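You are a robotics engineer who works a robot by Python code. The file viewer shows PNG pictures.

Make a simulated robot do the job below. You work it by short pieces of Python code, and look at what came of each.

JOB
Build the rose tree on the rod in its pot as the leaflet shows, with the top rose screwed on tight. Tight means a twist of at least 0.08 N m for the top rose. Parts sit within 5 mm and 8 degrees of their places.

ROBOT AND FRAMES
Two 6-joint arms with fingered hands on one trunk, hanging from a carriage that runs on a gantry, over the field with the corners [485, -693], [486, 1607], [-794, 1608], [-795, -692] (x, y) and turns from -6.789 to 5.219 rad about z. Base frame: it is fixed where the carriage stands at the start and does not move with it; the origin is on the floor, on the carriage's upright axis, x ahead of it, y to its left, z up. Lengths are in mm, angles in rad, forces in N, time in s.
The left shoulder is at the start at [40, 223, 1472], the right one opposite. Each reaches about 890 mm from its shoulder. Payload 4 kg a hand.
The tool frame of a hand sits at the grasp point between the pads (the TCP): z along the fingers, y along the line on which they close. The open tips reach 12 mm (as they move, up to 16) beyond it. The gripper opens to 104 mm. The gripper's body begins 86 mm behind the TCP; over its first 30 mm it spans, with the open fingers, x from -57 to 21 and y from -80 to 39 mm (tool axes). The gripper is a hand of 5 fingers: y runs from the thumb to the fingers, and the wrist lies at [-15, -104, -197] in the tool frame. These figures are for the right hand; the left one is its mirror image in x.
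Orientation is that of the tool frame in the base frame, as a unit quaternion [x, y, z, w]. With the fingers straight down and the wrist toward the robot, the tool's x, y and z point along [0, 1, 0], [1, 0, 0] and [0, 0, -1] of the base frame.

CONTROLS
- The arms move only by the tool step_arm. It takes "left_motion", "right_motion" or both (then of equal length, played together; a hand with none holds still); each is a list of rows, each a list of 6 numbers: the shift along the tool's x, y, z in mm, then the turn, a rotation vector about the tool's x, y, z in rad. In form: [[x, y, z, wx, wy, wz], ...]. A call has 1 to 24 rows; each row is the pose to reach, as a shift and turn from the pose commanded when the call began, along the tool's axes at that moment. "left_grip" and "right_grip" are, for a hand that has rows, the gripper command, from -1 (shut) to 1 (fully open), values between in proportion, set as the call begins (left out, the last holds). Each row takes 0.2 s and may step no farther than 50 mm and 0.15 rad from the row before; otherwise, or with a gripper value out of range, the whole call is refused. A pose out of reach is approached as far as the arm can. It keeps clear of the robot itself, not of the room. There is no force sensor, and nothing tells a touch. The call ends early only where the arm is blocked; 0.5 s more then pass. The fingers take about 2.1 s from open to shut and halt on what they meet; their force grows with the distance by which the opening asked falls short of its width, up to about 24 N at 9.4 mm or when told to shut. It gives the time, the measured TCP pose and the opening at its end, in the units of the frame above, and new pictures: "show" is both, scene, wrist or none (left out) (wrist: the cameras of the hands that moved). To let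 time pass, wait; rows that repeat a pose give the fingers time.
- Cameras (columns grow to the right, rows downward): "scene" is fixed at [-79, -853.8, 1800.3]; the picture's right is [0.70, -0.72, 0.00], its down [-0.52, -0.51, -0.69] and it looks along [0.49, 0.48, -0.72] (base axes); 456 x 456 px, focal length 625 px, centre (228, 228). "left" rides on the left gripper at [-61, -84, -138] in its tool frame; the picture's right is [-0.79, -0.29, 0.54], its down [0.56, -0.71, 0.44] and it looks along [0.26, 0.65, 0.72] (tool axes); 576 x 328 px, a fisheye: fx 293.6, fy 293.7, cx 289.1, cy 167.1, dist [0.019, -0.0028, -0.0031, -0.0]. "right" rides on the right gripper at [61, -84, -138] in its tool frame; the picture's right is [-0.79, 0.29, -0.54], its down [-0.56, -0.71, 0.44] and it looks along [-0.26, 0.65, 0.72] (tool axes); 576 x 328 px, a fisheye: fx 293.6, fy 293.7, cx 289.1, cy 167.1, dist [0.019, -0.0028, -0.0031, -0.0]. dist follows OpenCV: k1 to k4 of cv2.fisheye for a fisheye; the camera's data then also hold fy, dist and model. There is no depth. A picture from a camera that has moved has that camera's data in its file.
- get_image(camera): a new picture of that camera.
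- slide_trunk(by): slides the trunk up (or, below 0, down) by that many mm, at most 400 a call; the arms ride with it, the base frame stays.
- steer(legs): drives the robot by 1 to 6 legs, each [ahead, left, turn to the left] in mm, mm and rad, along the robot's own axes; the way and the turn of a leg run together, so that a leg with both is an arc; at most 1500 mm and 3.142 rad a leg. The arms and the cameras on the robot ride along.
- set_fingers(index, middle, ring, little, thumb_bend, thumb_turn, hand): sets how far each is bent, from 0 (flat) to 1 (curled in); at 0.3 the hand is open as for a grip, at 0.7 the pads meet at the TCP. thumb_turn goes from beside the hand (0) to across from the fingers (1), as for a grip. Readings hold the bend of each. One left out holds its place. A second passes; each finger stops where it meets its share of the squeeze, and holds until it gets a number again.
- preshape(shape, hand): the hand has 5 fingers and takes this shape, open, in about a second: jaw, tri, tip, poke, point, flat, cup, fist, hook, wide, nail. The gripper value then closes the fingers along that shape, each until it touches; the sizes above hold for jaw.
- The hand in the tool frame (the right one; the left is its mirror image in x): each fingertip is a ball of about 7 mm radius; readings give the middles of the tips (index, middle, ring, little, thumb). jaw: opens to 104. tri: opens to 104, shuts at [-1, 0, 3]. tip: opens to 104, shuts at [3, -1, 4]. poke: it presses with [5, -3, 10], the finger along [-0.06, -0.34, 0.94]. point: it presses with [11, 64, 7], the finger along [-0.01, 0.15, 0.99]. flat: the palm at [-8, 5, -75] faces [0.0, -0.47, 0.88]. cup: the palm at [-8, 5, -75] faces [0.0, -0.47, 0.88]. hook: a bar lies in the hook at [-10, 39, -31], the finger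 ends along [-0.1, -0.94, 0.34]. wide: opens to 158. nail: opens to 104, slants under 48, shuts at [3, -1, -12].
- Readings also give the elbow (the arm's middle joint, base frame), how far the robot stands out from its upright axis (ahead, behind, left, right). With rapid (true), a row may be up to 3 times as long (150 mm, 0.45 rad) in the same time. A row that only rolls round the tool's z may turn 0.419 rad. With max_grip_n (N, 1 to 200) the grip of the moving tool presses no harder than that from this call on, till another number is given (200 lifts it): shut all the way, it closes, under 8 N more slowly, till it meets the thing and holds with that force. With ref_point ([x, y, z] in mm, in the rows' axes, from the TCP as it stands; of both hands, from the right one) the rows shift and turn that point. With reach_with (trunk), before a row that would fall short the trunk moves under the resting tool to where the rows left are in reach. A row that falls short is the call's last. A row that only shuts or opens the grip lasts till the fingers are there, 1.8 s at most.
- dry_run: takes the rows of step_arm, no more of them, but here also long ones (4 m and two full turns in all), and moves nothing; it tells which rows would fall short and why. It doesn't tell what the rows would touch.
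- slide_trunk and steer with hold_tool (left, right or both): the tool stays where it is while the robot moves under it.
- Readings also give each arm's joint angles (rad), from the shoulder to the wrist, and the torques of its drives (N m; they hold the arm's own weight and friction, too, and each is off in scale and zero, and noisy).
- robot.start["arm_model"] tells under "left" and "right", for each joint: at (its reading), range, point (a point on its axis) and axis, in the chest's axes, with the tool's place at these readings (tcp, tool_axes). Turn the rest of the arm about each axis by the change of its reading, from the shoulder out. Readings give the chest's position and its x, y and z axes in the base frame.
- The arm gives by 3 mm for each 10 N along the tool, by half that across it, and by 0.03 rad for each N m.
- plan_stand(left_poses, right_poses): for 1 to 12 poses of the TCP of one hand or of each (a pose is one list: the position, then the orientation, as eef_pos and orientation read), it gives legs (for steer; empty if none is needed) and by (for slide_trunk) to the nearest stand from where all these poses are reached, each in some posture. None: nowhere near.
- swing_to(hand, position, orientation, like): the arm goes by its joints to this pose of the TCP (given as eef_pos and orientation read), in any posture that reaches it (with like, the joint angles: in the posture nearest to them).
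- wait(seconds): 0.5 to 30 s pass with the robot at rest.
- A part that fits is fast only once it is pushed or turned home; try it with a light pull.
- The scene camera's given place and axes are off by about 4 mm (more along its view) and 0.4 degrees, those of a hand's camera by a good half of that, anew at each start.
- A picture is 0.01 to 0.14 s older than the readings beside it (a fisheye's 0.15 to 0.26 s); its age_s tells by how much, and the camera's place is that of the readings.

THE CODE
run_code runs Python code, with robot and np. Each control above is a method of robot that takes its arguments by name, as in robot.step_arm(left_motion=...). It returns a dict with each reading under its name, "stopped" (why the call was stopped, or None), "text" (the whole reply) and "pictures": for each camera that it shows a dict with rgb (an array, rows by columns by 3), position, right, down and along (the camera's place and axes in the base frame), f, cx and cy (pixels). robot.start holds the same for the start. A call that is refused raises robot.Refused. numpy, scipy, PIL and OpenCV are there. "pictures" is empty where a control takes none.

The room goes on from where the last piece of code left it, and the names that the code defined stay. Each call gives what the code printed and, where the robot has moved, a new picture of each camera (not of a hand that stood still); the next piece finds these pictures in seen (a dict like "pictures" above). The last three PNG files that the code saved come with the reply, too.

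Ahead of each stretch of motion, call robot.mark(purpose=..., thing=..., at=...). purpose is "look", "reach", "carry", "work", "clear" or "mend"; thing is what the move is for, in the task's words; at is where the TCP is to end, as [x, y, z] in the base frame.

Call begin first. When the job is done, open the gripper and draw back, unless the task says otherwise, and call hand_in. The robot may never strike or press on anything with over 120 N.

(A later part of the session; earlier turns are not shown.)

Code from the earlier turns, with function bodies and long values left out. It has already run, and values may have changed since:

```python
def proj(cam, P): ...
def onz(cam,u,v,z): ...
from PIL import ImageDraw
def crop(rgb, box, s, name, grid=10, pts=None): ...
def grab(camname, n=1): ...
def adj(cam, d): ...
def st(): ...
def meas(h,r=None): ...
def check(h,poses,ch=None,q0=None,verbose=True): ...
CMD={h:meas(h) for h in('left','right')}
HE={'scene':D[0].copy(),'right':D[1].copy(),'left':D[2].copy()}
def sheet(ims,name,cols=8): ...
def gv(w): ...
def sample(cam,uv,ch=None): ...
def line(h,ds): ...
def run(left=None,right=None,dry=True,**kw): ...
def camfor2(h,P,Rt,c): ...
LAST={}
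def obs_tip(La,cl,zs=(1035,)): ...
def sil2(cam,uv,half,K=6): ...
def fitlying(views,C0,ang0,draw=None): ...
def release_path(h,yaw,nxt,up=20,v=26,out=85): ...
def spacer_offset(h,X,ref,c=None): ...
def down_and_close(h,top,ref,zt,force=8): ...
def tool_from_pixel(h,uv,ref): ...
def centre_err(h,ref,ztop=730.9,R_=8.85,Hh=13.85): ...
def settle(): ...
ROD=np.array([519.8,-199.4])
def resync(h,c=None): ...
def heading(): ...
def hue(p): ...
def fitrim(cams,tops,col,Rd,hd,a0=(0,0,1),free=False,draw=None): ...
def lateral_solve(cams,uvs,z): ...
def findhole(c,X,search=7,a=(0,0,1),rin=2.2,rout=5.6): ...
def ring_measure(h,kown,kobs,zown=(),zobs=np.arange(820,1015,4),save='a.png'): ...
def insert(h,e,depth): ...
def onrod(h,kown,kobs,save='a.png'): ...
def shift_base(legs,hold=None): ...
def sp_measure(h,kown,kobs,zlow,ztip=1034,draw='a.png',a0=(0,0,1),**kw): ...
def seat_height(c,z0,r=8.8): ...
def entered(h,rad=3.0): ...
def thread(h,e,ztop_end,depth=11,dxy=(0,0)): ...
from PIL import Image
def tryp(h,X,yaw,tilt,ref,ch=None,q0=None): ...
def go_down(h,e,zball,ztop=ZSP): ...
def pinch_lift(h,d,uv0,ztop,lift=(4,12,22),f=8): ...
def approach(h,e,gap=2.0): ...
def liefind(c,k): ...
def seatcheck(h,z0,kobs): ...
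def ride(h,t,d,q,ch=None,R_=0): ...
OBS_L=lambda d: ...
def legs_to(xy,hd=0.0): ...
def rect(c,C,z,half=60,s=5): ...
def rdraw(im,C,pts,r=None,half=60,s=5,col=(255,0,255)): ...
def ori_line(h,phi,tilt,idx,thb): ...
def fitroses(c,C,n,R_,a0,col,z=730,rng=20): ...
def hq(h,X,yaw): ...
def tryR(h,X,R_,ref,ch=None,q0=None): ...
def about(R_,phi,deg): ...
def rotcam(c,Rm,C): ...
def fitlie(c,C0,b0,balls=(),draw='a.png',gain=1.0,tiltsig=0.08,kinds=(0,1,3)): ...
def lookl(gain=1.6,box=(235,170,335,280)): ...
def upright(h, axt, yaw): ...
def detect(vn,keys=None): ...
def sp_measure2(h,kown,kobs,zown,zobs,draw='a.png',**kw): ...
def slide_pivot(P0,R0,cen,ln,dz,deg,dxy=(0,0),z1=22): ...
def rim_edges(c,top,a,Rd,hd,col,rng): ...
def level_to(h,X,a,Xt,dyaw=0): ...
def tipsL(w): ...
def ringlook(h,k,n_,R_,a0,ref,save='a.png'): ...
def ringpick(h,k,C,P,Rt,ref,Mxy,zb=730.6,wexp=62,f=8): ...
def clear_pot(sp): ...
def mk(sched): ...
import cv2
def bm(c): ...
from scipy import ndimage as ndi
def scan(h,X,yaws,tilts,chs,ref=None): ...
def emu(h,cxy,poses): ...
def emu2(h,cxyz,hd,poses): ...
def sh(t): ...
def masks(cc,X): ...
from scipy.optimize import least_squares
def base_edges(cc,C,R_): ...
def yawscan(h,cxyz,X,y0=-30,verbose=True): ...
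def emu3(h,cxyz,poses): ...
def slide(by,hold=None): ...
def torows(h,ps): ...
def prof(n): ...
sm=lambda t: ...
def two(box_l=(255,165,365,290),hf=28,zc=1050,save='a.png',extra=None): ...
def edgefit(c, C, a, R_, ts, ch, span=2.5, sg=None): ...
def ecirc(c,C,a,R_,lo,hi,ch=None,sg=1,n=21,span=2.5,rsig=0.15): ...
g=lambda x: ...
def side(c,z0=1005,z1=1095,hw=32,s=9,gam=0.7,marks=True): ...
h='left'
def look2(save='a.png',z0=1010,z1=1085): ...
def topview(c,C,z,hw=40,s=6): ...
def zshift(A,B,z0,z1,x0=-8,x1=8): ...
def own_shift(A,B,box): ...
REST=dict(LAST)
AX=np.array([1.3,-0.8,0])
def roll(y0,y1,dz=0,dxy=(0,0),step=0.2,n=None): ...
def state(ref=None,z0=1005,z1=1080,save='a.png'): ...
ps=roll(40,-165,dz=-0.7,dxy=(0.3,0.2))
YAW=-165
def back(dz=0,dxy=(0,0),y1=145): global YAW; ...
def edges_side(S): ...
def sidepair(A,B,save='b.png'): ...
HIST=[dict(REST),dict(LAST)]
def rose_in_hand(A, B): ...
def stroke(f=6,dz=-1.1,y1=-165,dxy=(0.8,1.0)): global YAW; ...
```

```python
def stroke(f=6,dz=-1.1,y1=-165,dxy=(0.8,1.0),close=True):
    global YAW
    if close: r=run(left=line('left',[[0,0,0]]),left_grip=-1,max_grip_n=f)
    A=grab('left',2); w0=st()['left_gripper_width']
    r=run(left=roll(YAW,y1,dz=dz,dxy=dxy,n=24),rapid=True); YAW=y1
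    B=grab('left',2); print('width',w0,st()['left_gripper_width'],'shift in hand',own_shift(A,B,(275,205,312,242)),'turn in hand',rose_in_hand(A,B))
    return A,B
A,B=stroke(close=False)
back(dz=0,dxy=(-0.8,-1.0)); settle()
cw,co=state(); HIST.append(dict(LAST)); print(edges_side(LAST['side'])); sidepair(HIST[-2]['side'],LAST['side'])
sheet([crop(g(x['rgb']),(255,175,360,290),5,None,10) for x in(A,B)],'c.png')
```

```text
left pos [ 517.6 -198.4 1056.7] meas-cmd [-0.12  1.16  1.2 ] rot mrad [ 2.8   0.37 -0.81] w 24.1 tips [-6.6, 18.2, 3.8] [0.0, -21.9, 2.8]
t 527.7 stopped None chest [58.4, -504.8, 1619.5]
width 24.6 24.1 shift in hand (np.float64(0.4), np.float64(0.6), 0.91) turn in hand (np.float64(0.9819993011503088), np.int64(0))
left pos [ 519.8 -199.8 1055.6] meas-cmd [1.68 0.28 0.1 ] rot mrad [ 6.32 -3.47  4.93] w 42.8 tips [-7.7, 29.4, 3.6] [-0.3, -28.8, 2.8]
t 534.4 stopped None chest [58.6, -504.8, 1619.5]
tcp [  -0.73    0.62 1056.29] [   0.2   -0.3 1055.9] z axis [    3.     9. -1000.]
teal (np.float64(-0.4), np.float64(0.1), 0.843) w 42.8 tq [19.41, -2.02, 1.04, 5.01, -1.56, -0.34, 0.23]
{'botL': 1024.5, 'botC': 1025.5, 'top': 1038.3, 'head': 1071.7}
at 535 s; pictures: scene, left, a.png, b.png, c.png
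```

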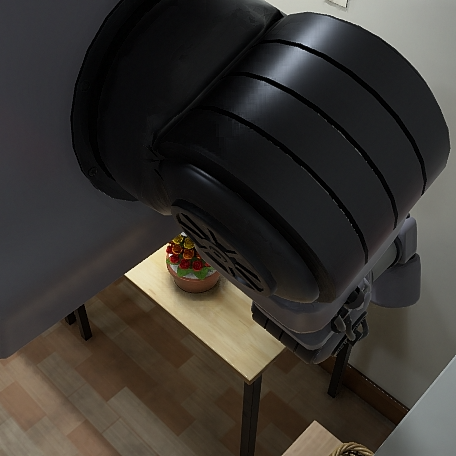

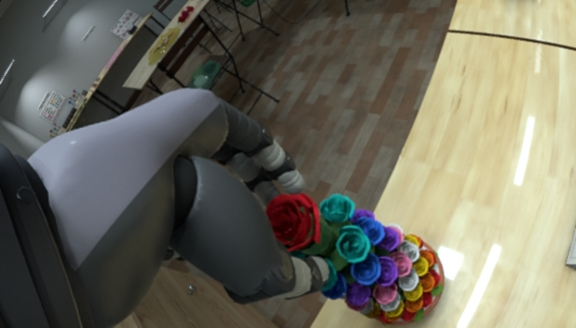

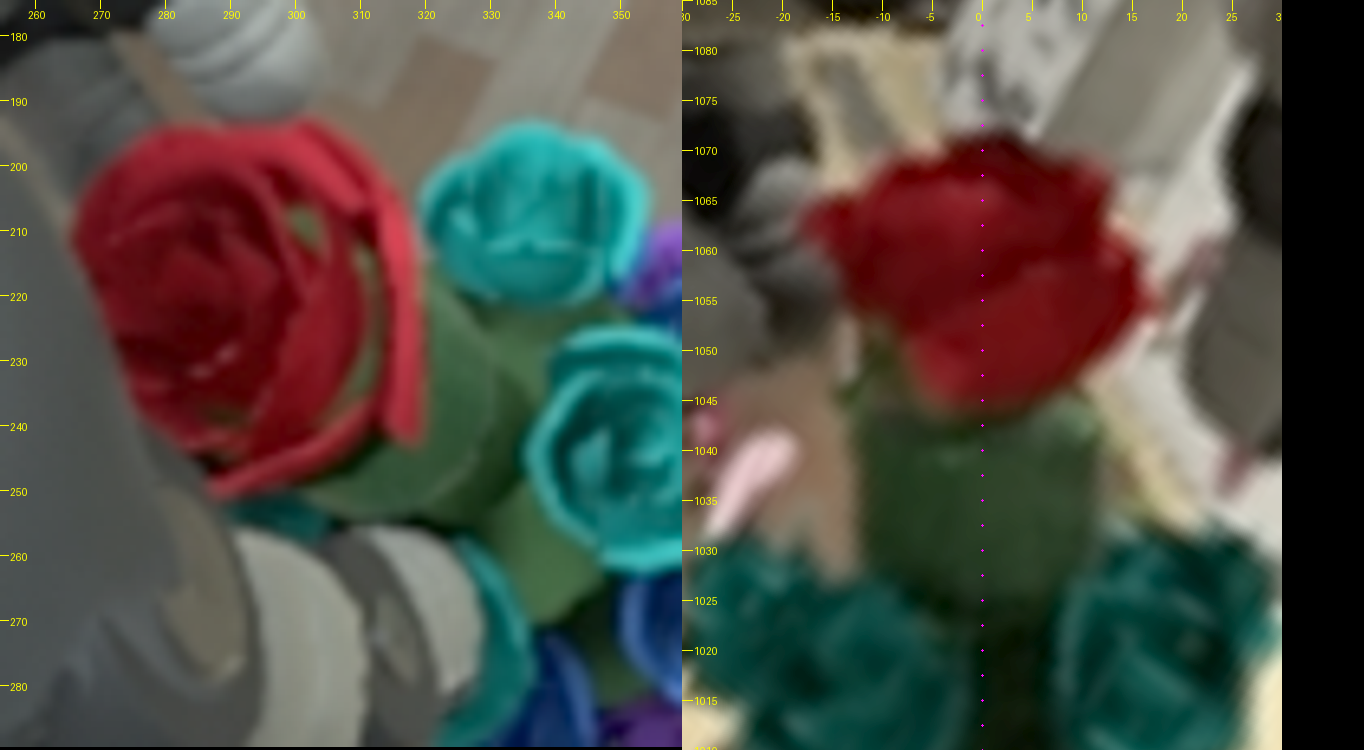

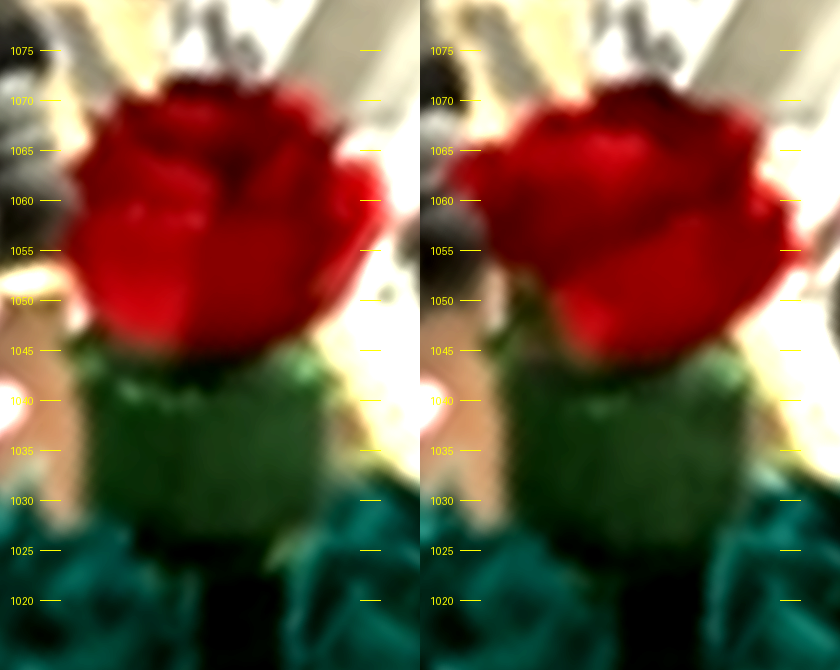

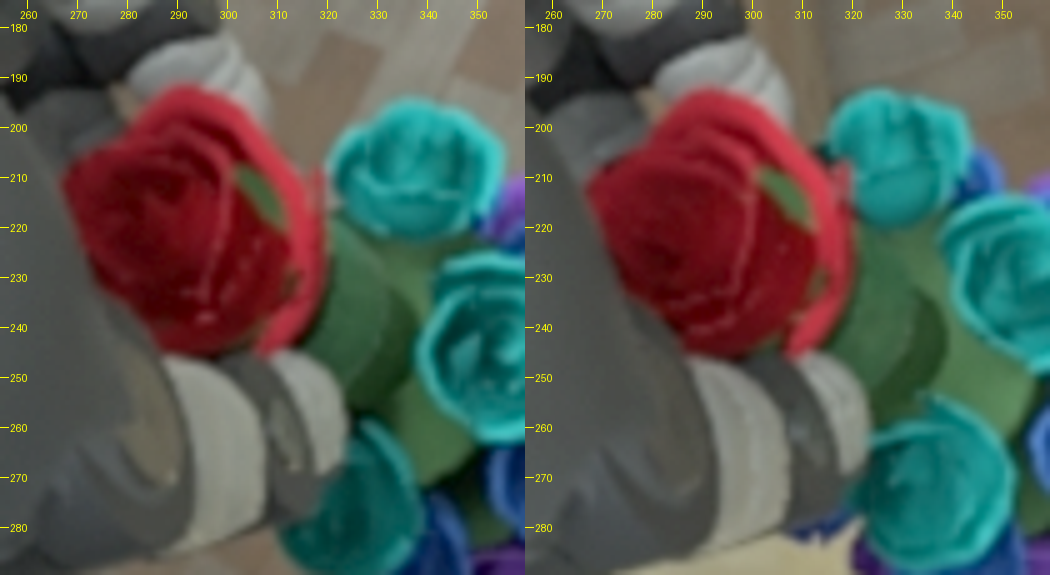

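```python
def back(dz=0,dxy=(-0.8,-1.0),y1=145,w=39):
    global YAW
    ps=[CMD['left']]+roll(YAW,y1,dz=dz,dxy=dxy,step=0.27)
    r=run(left=ps,left_grip=gv(w),rapid=True); YAW=y1
POT0=grab('right',6); SC0=grab('scene',4)
def potmove():
    b_=grab('right',4); f=lambda c:cv2.resize(c['rgb'],None,fx=4,fy=4,interpolation=cv2.INTER_CUBIC); a,b=f(POT0),f(b_); out={}
    for nm,(x0,y0,x1,y1) in dict(leaf=(205,252,245,272),red=(195,228,235,252),mid=(160,185,195,210),teal=(118,118,150,140),bg=(215,50,270,100)).items():
        m=cv2.matchTemplate(b[4*y0-40:4*y1+40,4*x0-40:4*x1+40],a[4*y0:4*y1,4*x0:4*x1],cv2.TM_CCOEFF_NORMED); j,i=np.unravel_index(m.argmax(),m.shape); out[nm]=(float(i-40)/4,float(j-40)/4,round(float(m.max()),2))
    return out
A,B=stroke(f=3,dz=-0.85); print(potmove())
sheet([crop(g(x['rgb']),(255,175,360,290),5,None,10) for x in(A,B)],'c.png')
crop(g(POT0['rgb']),(100,100,280,290),5,'b.png',10)
```

```text
left pos [ 519.7 -199.5 1055.4] meas-cmd [ 1.58  0.58 -0.1 ] rot mrad [ 6.32 -3.47  4.93] w 25.3 tips [-7.0, 18.4, 4.3] [0.2, -22.0, 2.7]
t 536.4 stopped None chest [58.6, -504.7, 1619.5]
left pos [ 517.2 -197.4 1054.2] meas-cmd [-0.52  2.16 -0.45] rot mrad [ 1.59 -1.22  2.  ] w 24.5 tips [-7.5, 16.7, 3.4] [0.4, -20.8, 3.2]
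t 541.7 stopped None chest [58.6, -504.6, 1619.5]
width 25.3 24.5 shift in hand (np.float64(-4.6), np.float64(1.0), 0.766) turn in hand (np.float64(0.8240871223735947), np.int64(-2))
{'leaf': (0.5, -0.25, 0.95), 'red': (0.5, 0.0, 0.88), 'mid': (0.75, -0.25, 0.89), 'teal': (1.25, -0.75, 0.89), 'bg': (0.25, 0.0, 0.99)}
at 542 s; pictures: scene, left, c.png, b.png
```

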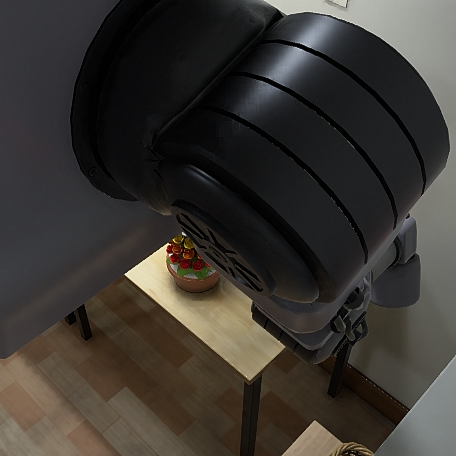

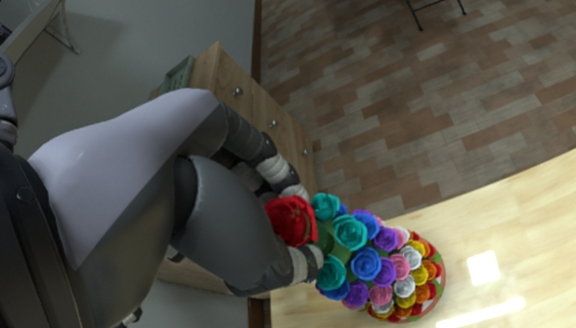

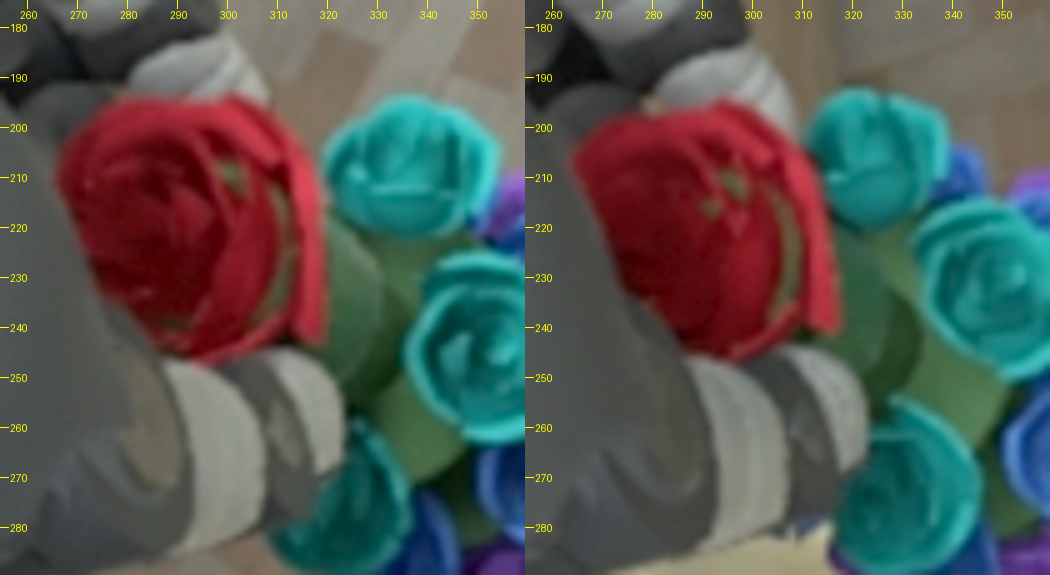

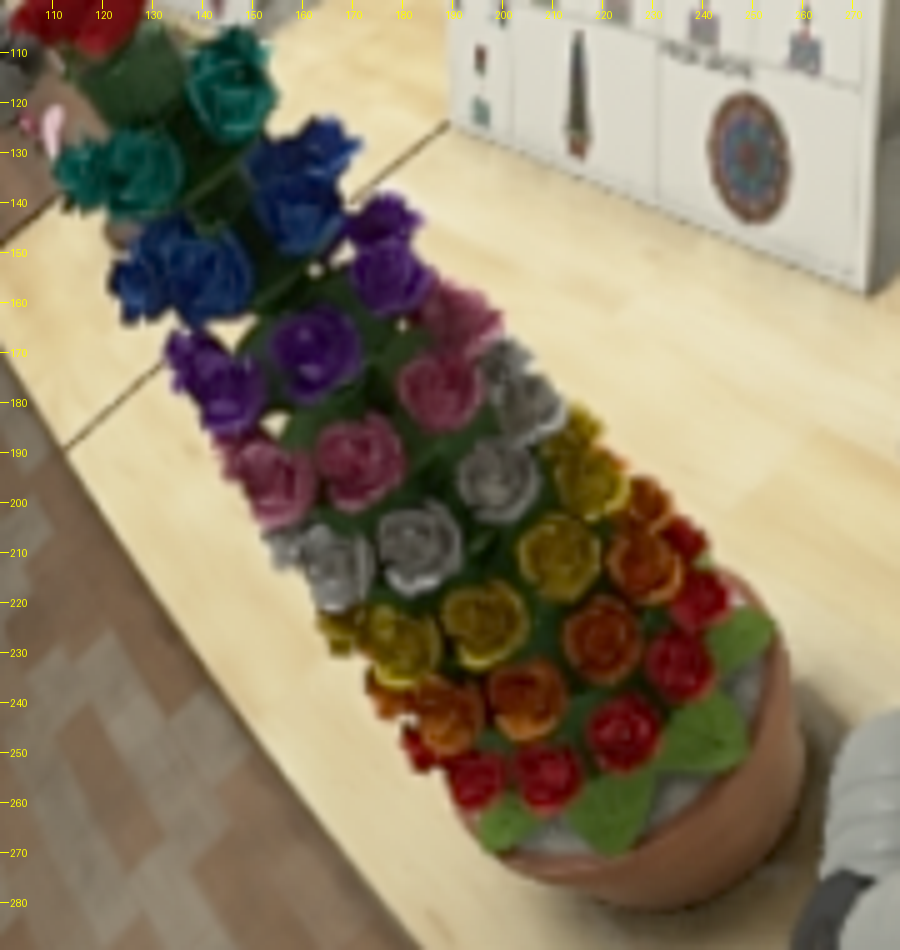

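```python
back(dz=2.0,dxy=(-1.2,-1.0)); print(potmove())
cw,co=state(); HIST.append(dict(LAST)); print(edges_side(LAST['side'])); sidepair(HIST[-2]['side'],LAST['side'])
A,B=stroke(f=3.5,dz=-0.85,dxy=(0.3,0.6)); print(potmove())
sheet([crop(g(x['rgb']),(255,175,360,290),5,None,10) for x in(A,B)],'c.png')
```

```text
left pos [ 518.5 -199.  1058.1] meas-cmd [0.78 1.08 1.45] rot mrad [ 5.4  -1.7   3.15] w 39.0 tips [-8.4, 27.0, 3.8] [0.2, -27.8, 3.2]
t 547.7 stopped None chest [58.7, -504.7, 1619.5]
{'leaf': (-0.25, 0.25, 0.97), 'red': (-0.25, 0.25, 0.89), 'mid': (-0.25, 0.25, 0.9), 'teal': (-0.25, 0.25, 0.95), 'bg': (0.0, 0.25, 1.0)}
tcp [  -0.08   -0.08 1057.13] [  -1.3    0.4 1058.1] z axis [    3.     4. -1000.]
teal (np.float64(-0.8), np.float64(-0.4), 0.783) w 39.0 tq [20.11, -1.86, 1.06, 4.63, -1.47, -0.39, 0.2]
{'botL': 1026.5, 'botC': 1024.2, 'top': 1038.0, 'head': 1070.3}
left pos [ 518.4 -198.9 1057.7] meas-cmd [0.68 1.18 1.05] rot mrad [4.47 0.07 0.46] w 26.2 tips [-7.0, 18.8, 3.8] [-0.4, -22.5, 2.8]
t 548.8 stopped None chest [58.7, -504.8, 1619.4]
left pos [ 517.2 -199.7 1056.4] meas-cmd [0.38 0.26 0.6 ] rot mrad [5.61 0.74 3.58] w 26.4 tips [-7.0, 18.4, 3.9] [-0.4, -22.5, 2.8]
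t 554.1 stopped None chest [58.6, -504.7, 1619.5]
width 26.2 26.4 shift in hand (np.float64(-1.8), np.float64(1.0), 0.797) turn in hand (np.float64(0.9150781201641732), np.int64(-2))
{'leaf': (0.0, 0.0, 0.98), 'red': (0.0, 0.25, 0.93), 'mid': (0.0, 0.0, 0.95), 'teal': (0.25, 0.0, 0.96), 'bg': (0.0, 0.0, 1.0)}
at 554 s; pictures: scene, a.png, b.png, c.png
```

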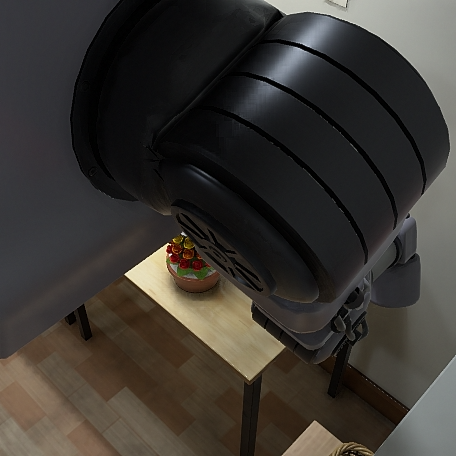

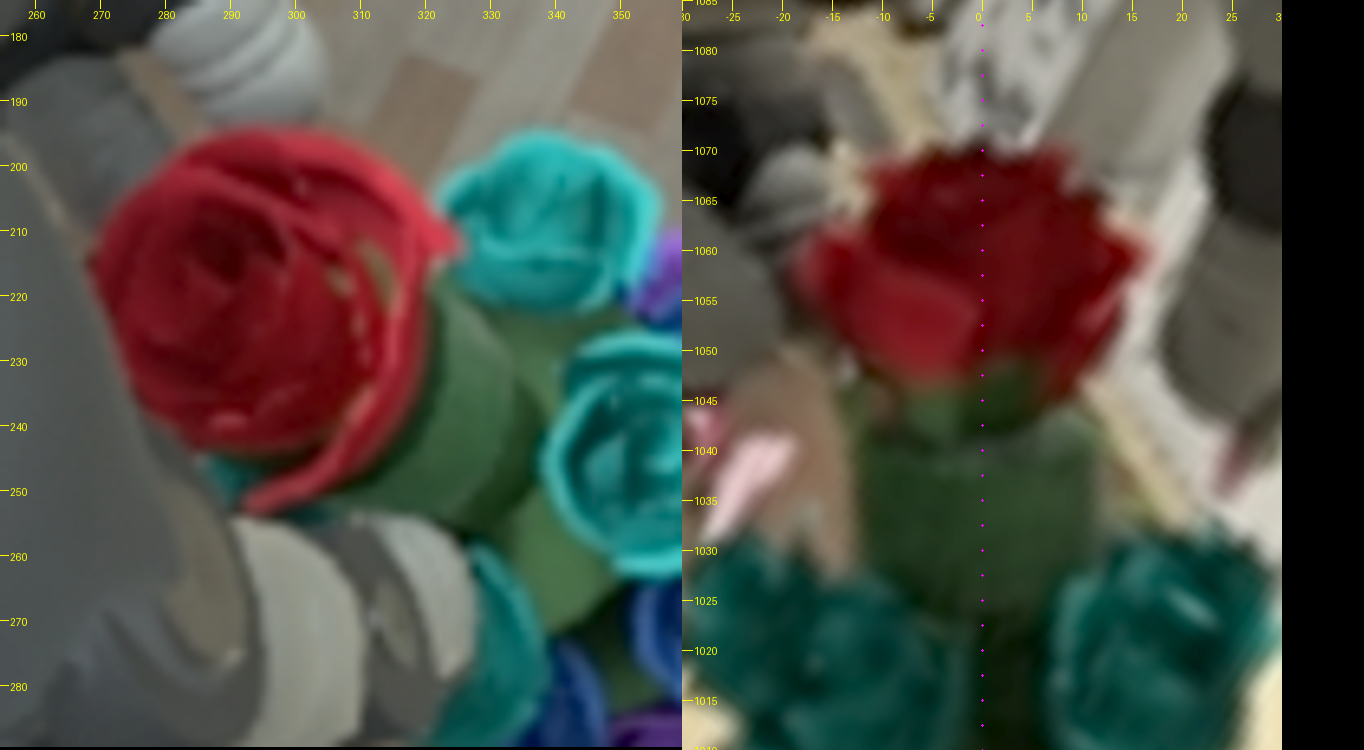

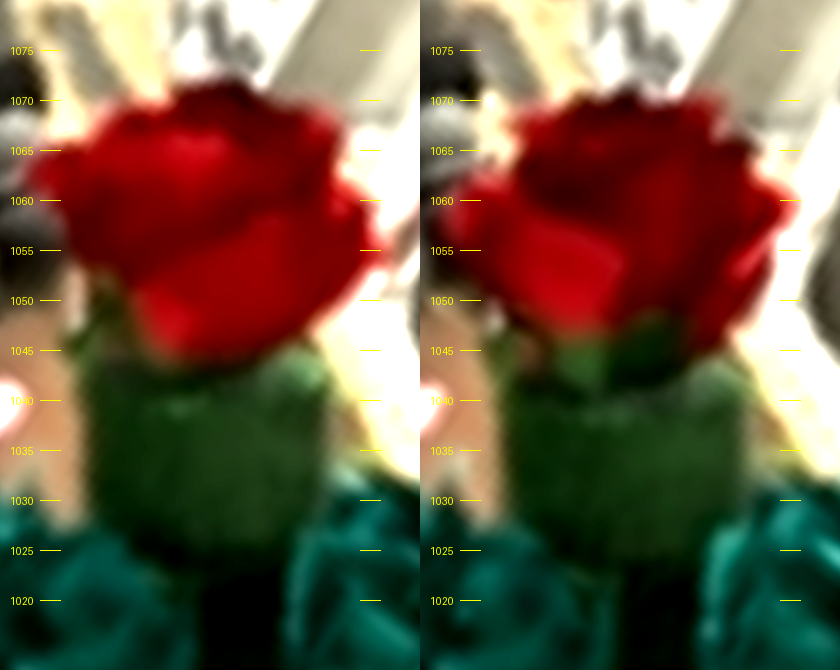

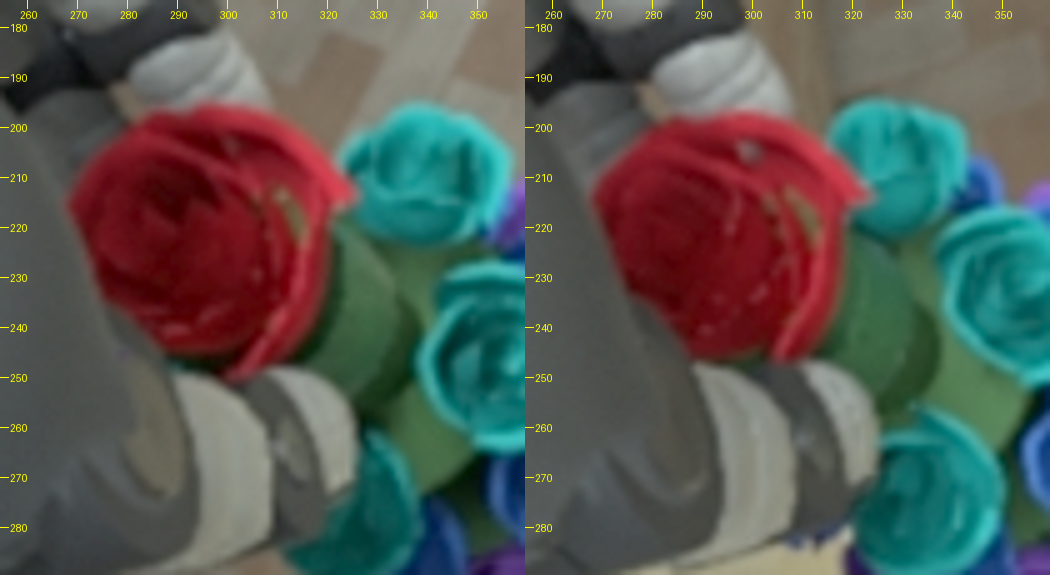

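```python
back(dz=0,dxy=(-0.3,-0.6)); print(potmove())
cw,co=state(); HIST.append(dict(LAST)); print(edges_side(LAST['side'])); sidepair(HIST[-2]['side'],LAST['side'])
A,B=stroke(f=3,dz=-0.85,dxy=(0.1,0.6)); print(potmove())
sheet([crop(g(x['rgb']),(255,175,360,290),5,None,10) for x in(A,B)],'c.png')
```

```text
left pos [ 518.  -200.1 1057.8] meas-cmd [ 0.28 -0.02  2.  ] rot mrad [4.47 0.07 4.93] w 37.8 tips [-7.6, 26.0, 4.4] [0.5, -28.5, 2.4]
t 560.0 stopped None chest [58.8, -504.8, 1619.5]
{'leaf': (-0.25, 0.0, 0.97), 'red': (-0.25, 0.25, 0.9), 'mid': (-0.25, 0.0, 0.96), 'teal': (0.0, 0.0, 0.95), 'bg': (0.0, 0.0, 1.0)}
tcp [  -1.29    1.23 1056.39] [  -1.8   -0.7 1057.8] z axis [   -2.     6. -1000.]
teal (np.float64(-0.2), np.float64(0.1), 0.835) w 37.8 tq [18.77, -1.84, 1.08, 5.05, -1.5, -0.4, 0.19]
{'botL': 1025.7, 'botC': 1024.4, 'top': 1038.0, 'head': 1070.4}
left pos [ 518.2 -201.4 1056.5] meas-cmd [ 0.48 -1.32  0.7 ] rot mrad [4.4  4.54 4.93] w 27.0 tips [-7.4, 19.3, 3.7] [-0.2, -21.9, 3.2]
t 561.1 stopped None chest [58.8, -504.8, 1619.4]
left pos [ 517.7 -197.9 1056.1] meas-cmd [1.08 2.06 1.15] rot mrad [ 3.17 -2.43  4.8 ] w 22.5 tips [-7.1, 16.2, 3.2] [-1.2, -15.8, 2.1]
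t 566.4 stopped None chest [58.6, -504.6, 1619.5]
width 27.0 22.5 shift in hand (np.float64(-8.0), np.float64(-8.0), 0.106) turn in hand (np.float64(0.5261189930223126), np.int64(-134))
{'leaf': (0.25, -1.0, 0.89), 'red': (1.5, 0.25, 0.82), 'mid': (4.0, -0.25, 0.76), 'teal': (7.5, -2.75, 0.81), 'bg': (0.25, 0.0, 0.99)}
at 566 s; pictures: scene, left, a.png, b.png, c.png
```

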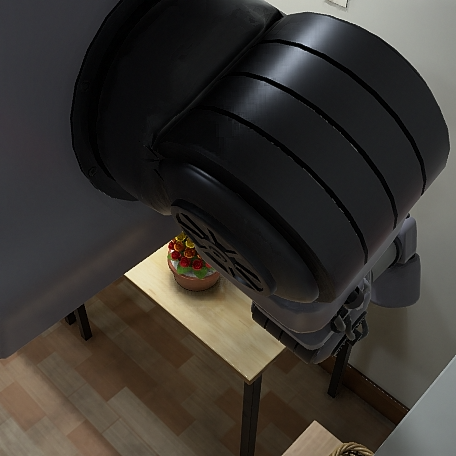

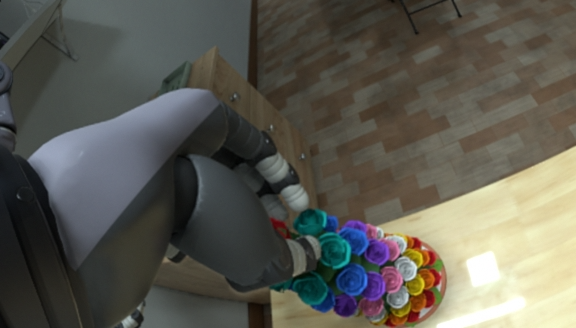

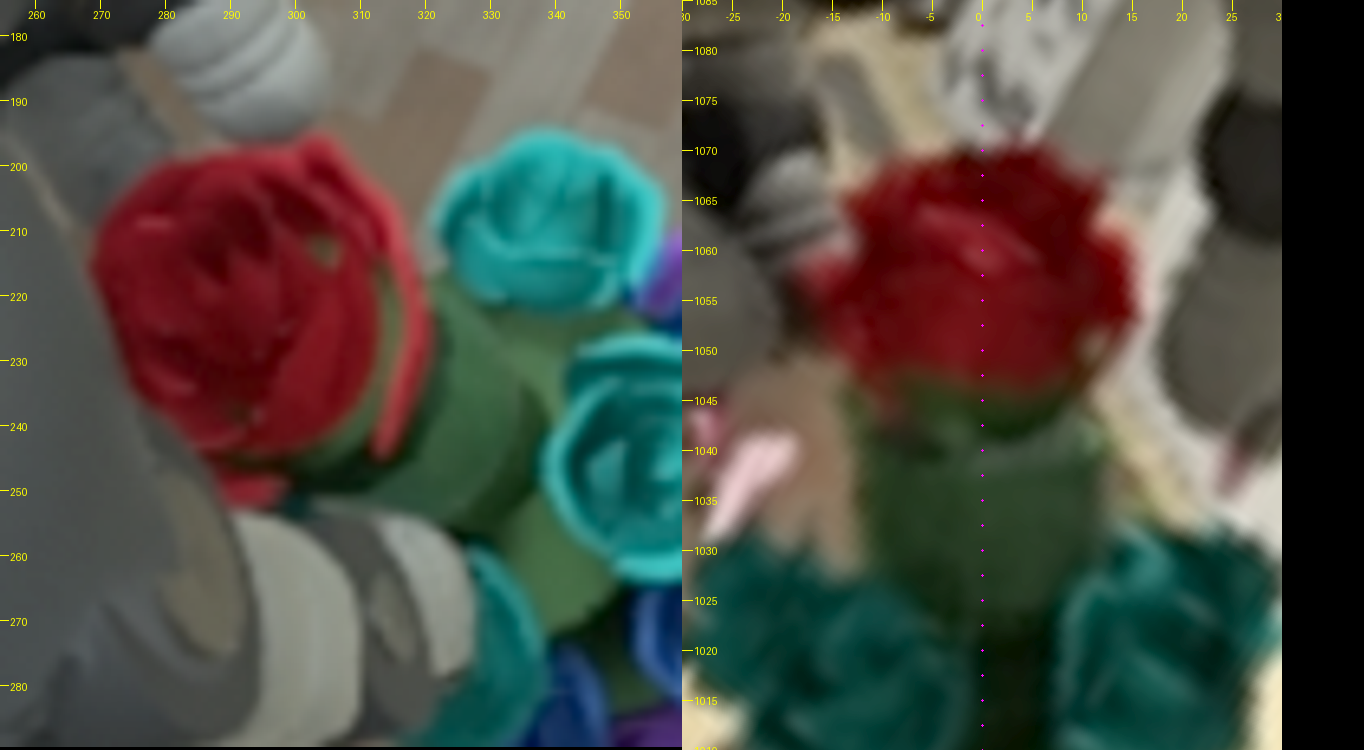

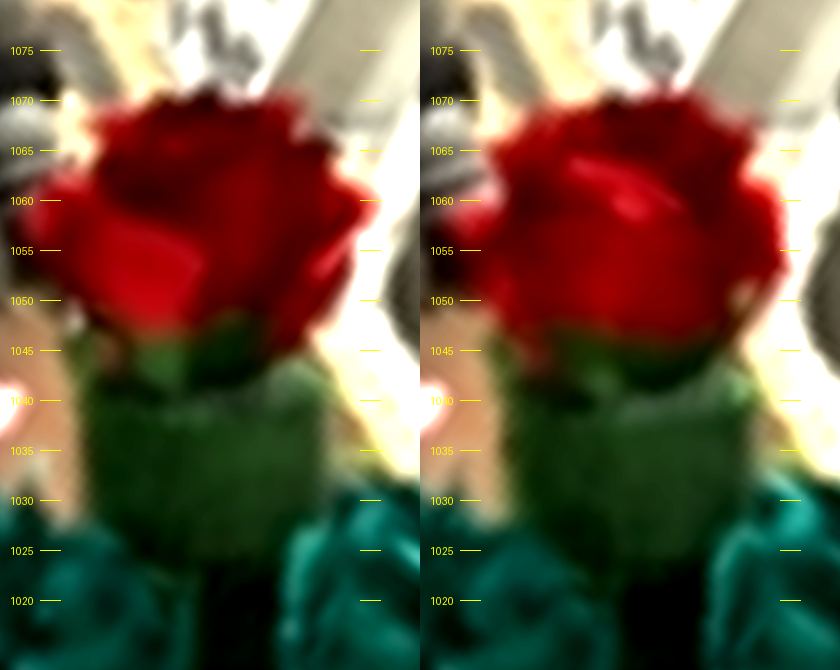

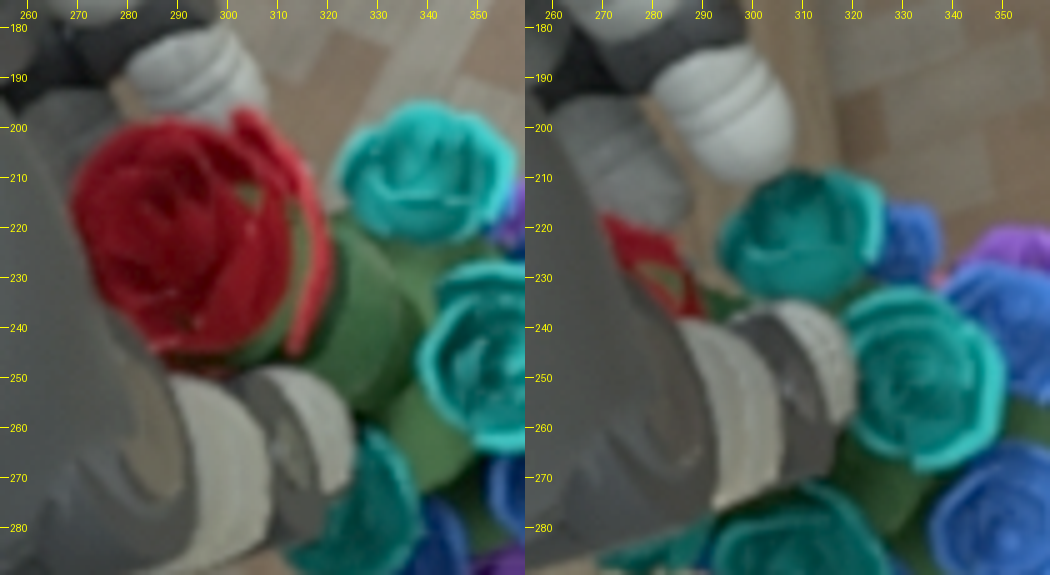

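```python
c=grab('left',4); b_=grab('right',6); s_=grab('scene',3)
print(potmove()); r=robot.get_image(camera='left'); print(r['text'][:900])
im,raw,xs,zs,e=side(adj(b_,HE['right']),715,1110,75,2.4); im0,_,_,_,_=side(adj(POT0,HE['right']),715,1110,75,2.4)
sheet([im0,im,crop(g(c['rgb']),(240,150,460,328),3.5,None,20)],'a.png')
sheet([crop(SC0['rgb'],(150,220,240,310),7,None,10),crop(s_['rgb'],(150,220,240,310),7,None,10)],'b.png')
```

```text
{'leaf': (0.25, -1.0, 0.89), 'red': (1.5, 0.25, 0.82), 'mid': (4.0, -0.25, 0.76), 'teal': (7.5, -2.75, 0.81), 'bg': (0.25, 0.0, 0.99)}
taken
at 566 s; pictures: b.png
```

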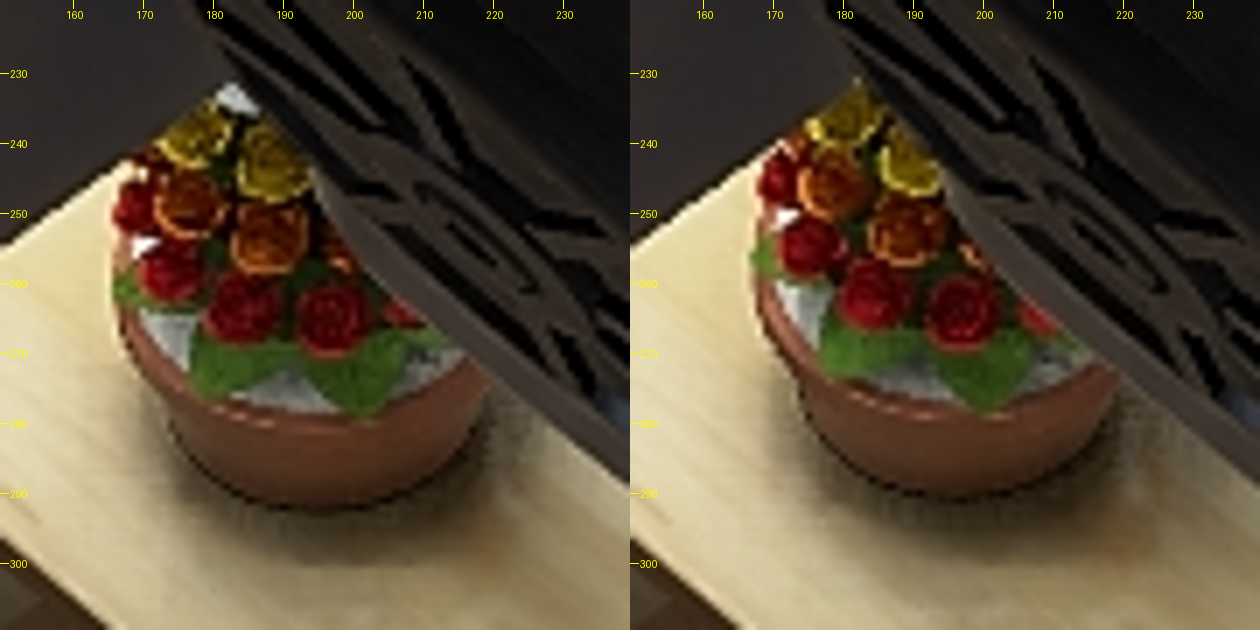

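View /tmp/a.png

```text
The path /tmp/a.png does not exist. Please provide a valid path.
```

```python
sheet([im0,im,crop(g(c['rgb']),(240,150,460,328),3.5,None,20)],'d.png')
imz,_,_,_,_=side(adj(b_,HE['right']),1000,1100,55,8); imz.save('e.png')
print(st()['left_fingertips'],st()['left_gripper_width'],st()['left_bend'])
P,Rt=meas('left'); print([(P+Rt@np.array(t)-np.r_[ROD,0]).round(1).tolist() for t in st()['left_fingertips']])
```

```text
[[-7.1, 16.2, 3.2], [10.2, 17.3, 3.2], [27.8, -6.0, -60.5], [41.7, -8.3, -67.6], [-1.2, -15.8, 2.1]] 22.5 [0.64, 0.63, 0.99, 1.0, 0.61, 1.0]
[[-19.6, 4.1, 1052.9], [-16.1, -12.9, 1052.8], [10.9, -23.9, 1116.6], [16.7, -36.8, 1123.6], [12.8, 6.8, 1054.1]]
at 566 s; pictures: e.png
```

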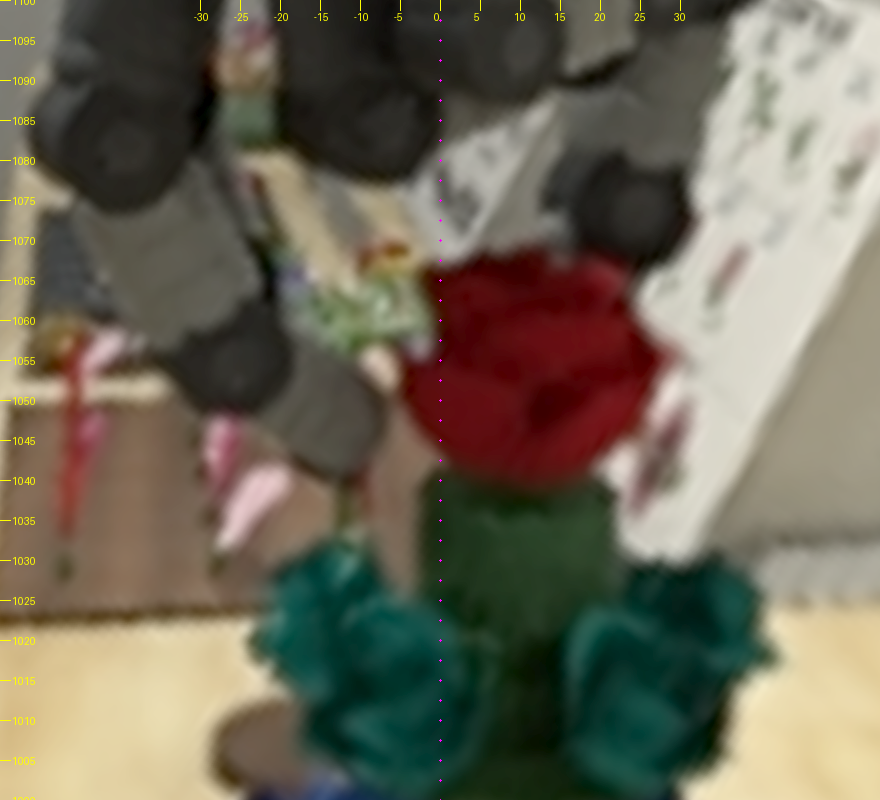

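```python
cw=adj(c,HE['left'])
now=np.array([onz(cw,*u,1024.5) for u in [(311,221),(333,251),(309,288)]]); old=np.array([onz(cw,*u,1022) for u in [(329,207),(351,232),(333,275)]])+[-.5,-1.8,0]
print((now-old).round(1),(now-old).mean(0))
def cfit(p):
    s=least_squares(lambda x:np.linalg.norm(p[:,:2]-x,axis=1)-25,ROD.astype(float)); return s.x-ROD
print(cfit(now),cfit(old))
sheet([im0,im],'a.png')
```

```text
[[  7.6 -11.9   2.5]
 [ 10.4 -11.4   2.5]
 [  6.1 -14.8   2.5]] [  8.05 -12.7    2.5 ]
[  5.06 -13.92] [-1.34 -2.  ]
at 566 s; pictures: a.png
```

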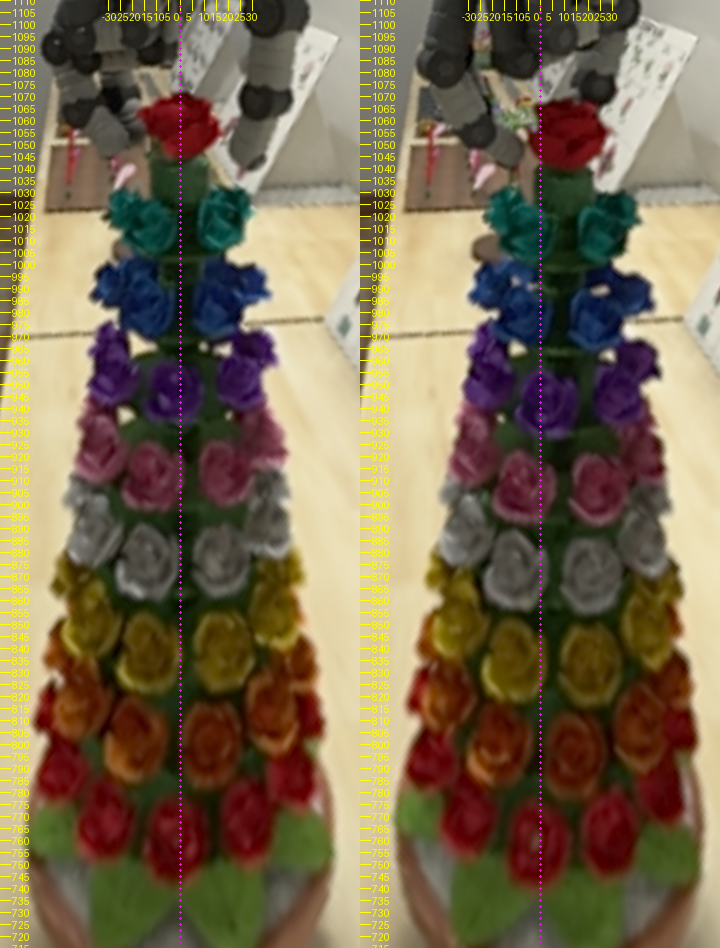

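```python
h='left'; d=np.array([-8.3,13.8,-1.5])
robot.mark(purpose='mend',thing='top rose',at=(CMD[h][0]+d).round(1).tolist())
r=run(left=line(h,[d*t for t in prof(7)])); print(potmove())
r=run(left=line(h,[[0,0,0]]),left_grip=gv(48)); settle(); print(potmove())
cw,co=state()
im,_,_,_,_=side(co,715,1110,75,2.4); sheet([im0,im],'b.png')
```

```text
left pos [ 509.  -185.5 1054.6] meas-cmd [0.68 0.66 1.15] rot mrad [ 9.15 -4.5   4.8 ] w 22.5 tips [-7.1, 16.2, 3.2] [-0.8, -17.2, 1.8]
t 568.0 stopped None chest [58.7, -504.6, 1619.5]
{'leaf': (-1.5, -1.0, 0.9), 'red': (-1.75, 0.25, 0.83), 'mid': (-1.25, 0.25, 0.84), 'teal': (-0.25, 0.25, 0.84), 'bg': (0.0, 0.0, 1.0)}
left pos [ 508.9 -186.  1054.7] meas-cmd [0.58 0.16 1.25] rot mrad [ 9.15 -4.5   4.8 ] w 48.2 tips [-7.8, 30.8, 4.6] [0.4, -33.3, 2.9]
t 569.8 stopped None chest [58.7, -504.8, 1619.5]
{'leaf': (-1.75, -1.75, 0.89), 'red': (-2.0, -1.0, 0.66), 'mid': (-1.25, -1.75, 0.81), 'teal': (0.25, -1.75, 0.72), 'bg': (0.0, 0.0, 1.0)}
tcp [ -10.76   13.57 1054.53] [ -10.9   13.4 1054.7] z axis [    2.     8. -1000.]
teal (np.float64(1.1), np.float64(1.8), 0.685) w 47.9 tq [21.44, 0.33, 1.07, 4.77, -0.98, -0.42, 0.24]
at 570 s; pictures: scene, left, a.png, b.png
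```

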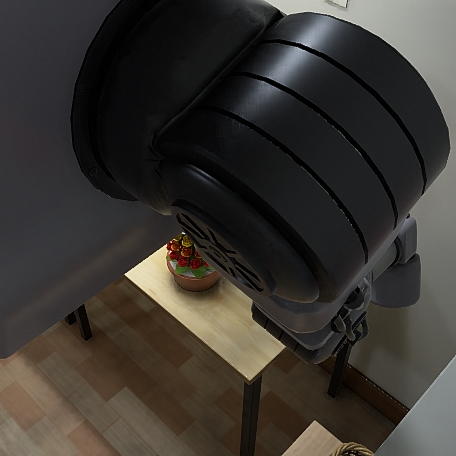

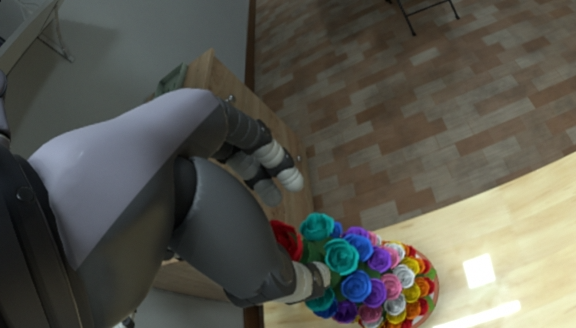

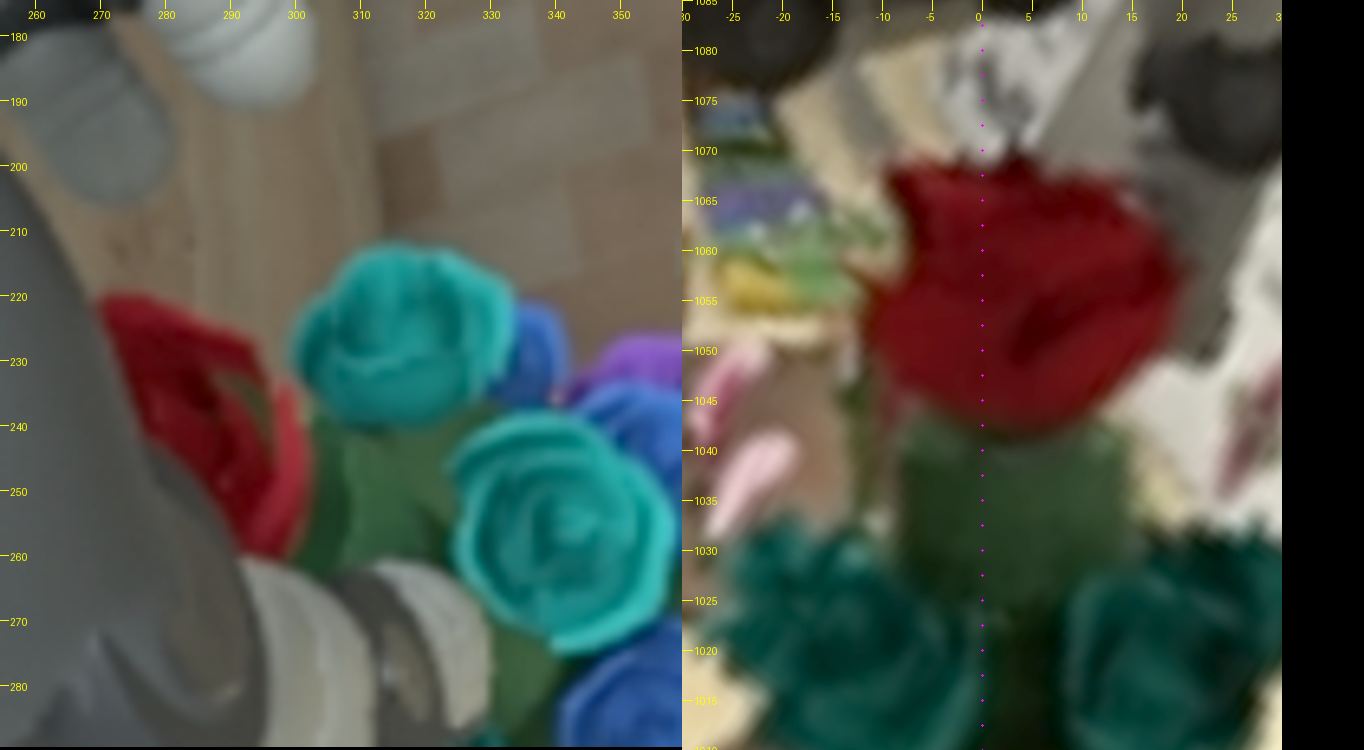

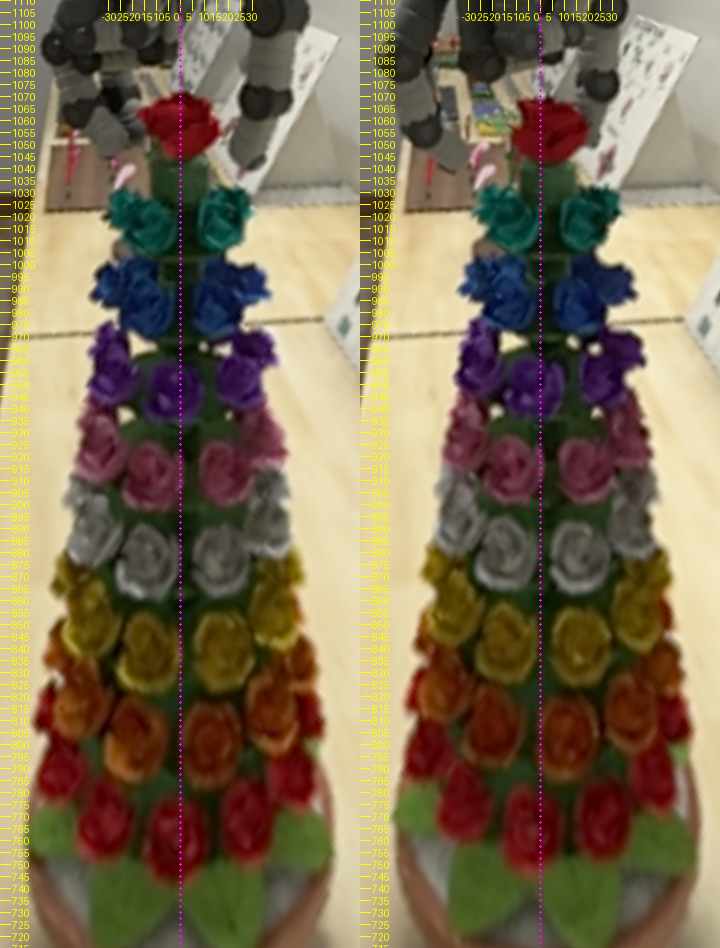

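```python
now=np.array([onz(cw,*u,1022) for u in [(316.5,226),(340.5,256)]]); print(now[:,:2]-old[:2,:2])
# apparent shift of ring roses and the pot rim in the observer
cs=dict(co); c0=adj(POT0,HE['right'])
for nm,cc in(('before',c0),('now',co)):
    Cp,Rp,Ep,m=ecirc(cc,np.r_[ROD,717.3],[0,0,1],47,-35,35,np.array([0,1,0.]),1,n=31,span=6,rsig=0.02); print(nm,'foot',Cp[:2]-ROD,Rp,m)
s_=grab('scene',4)
f=lambda c:cv2.resize(c['rgb'],None,fx=6,fy=6,interpolation=cv2.INTER_CUBIC); a_,b2=f(SC0),f(s_); x0,y0,x1,y1=170,281,216,298
m=cv2.matchTemplate(b2[6*y0-36:6*y1+36,6*x0-36:6*x1+36],a_[6*y0:6*y1,6*x0:6*x1],cv2.TM_CCOEFF_NORMED); j,i=np.unravel_index(m.argmax(),m.shape); du=np.array([i-36,j-36])/6
u0=proj(SC0,np.r_[ROD,730]); print('scene shift',du,m.max(),onz(SC0,*(u0+du),730)[:2]-ROD)
sheet([crop(g(POT0['rgb']),(180,200,270,290),7,None,10),crop(g(co['rgb']),(180,200,270,290),7,None,10)],'a.png')
sidepair(REST['side'],LAST['side'],'b.png')
```

```text
[[3.61 2.25]
 [6.23 3.79]]
before foot [ 1.62 -3.8 ] 47.000597387195434 0.6775907884060146
now foot [ 4.47 -0.52] 47.000057150736794 0.5424458447229092
scene shift [ 0.17 -1.67] 0.98383844 [3.68 3.16]
at 570 s; pictures: a.png, b.png
```

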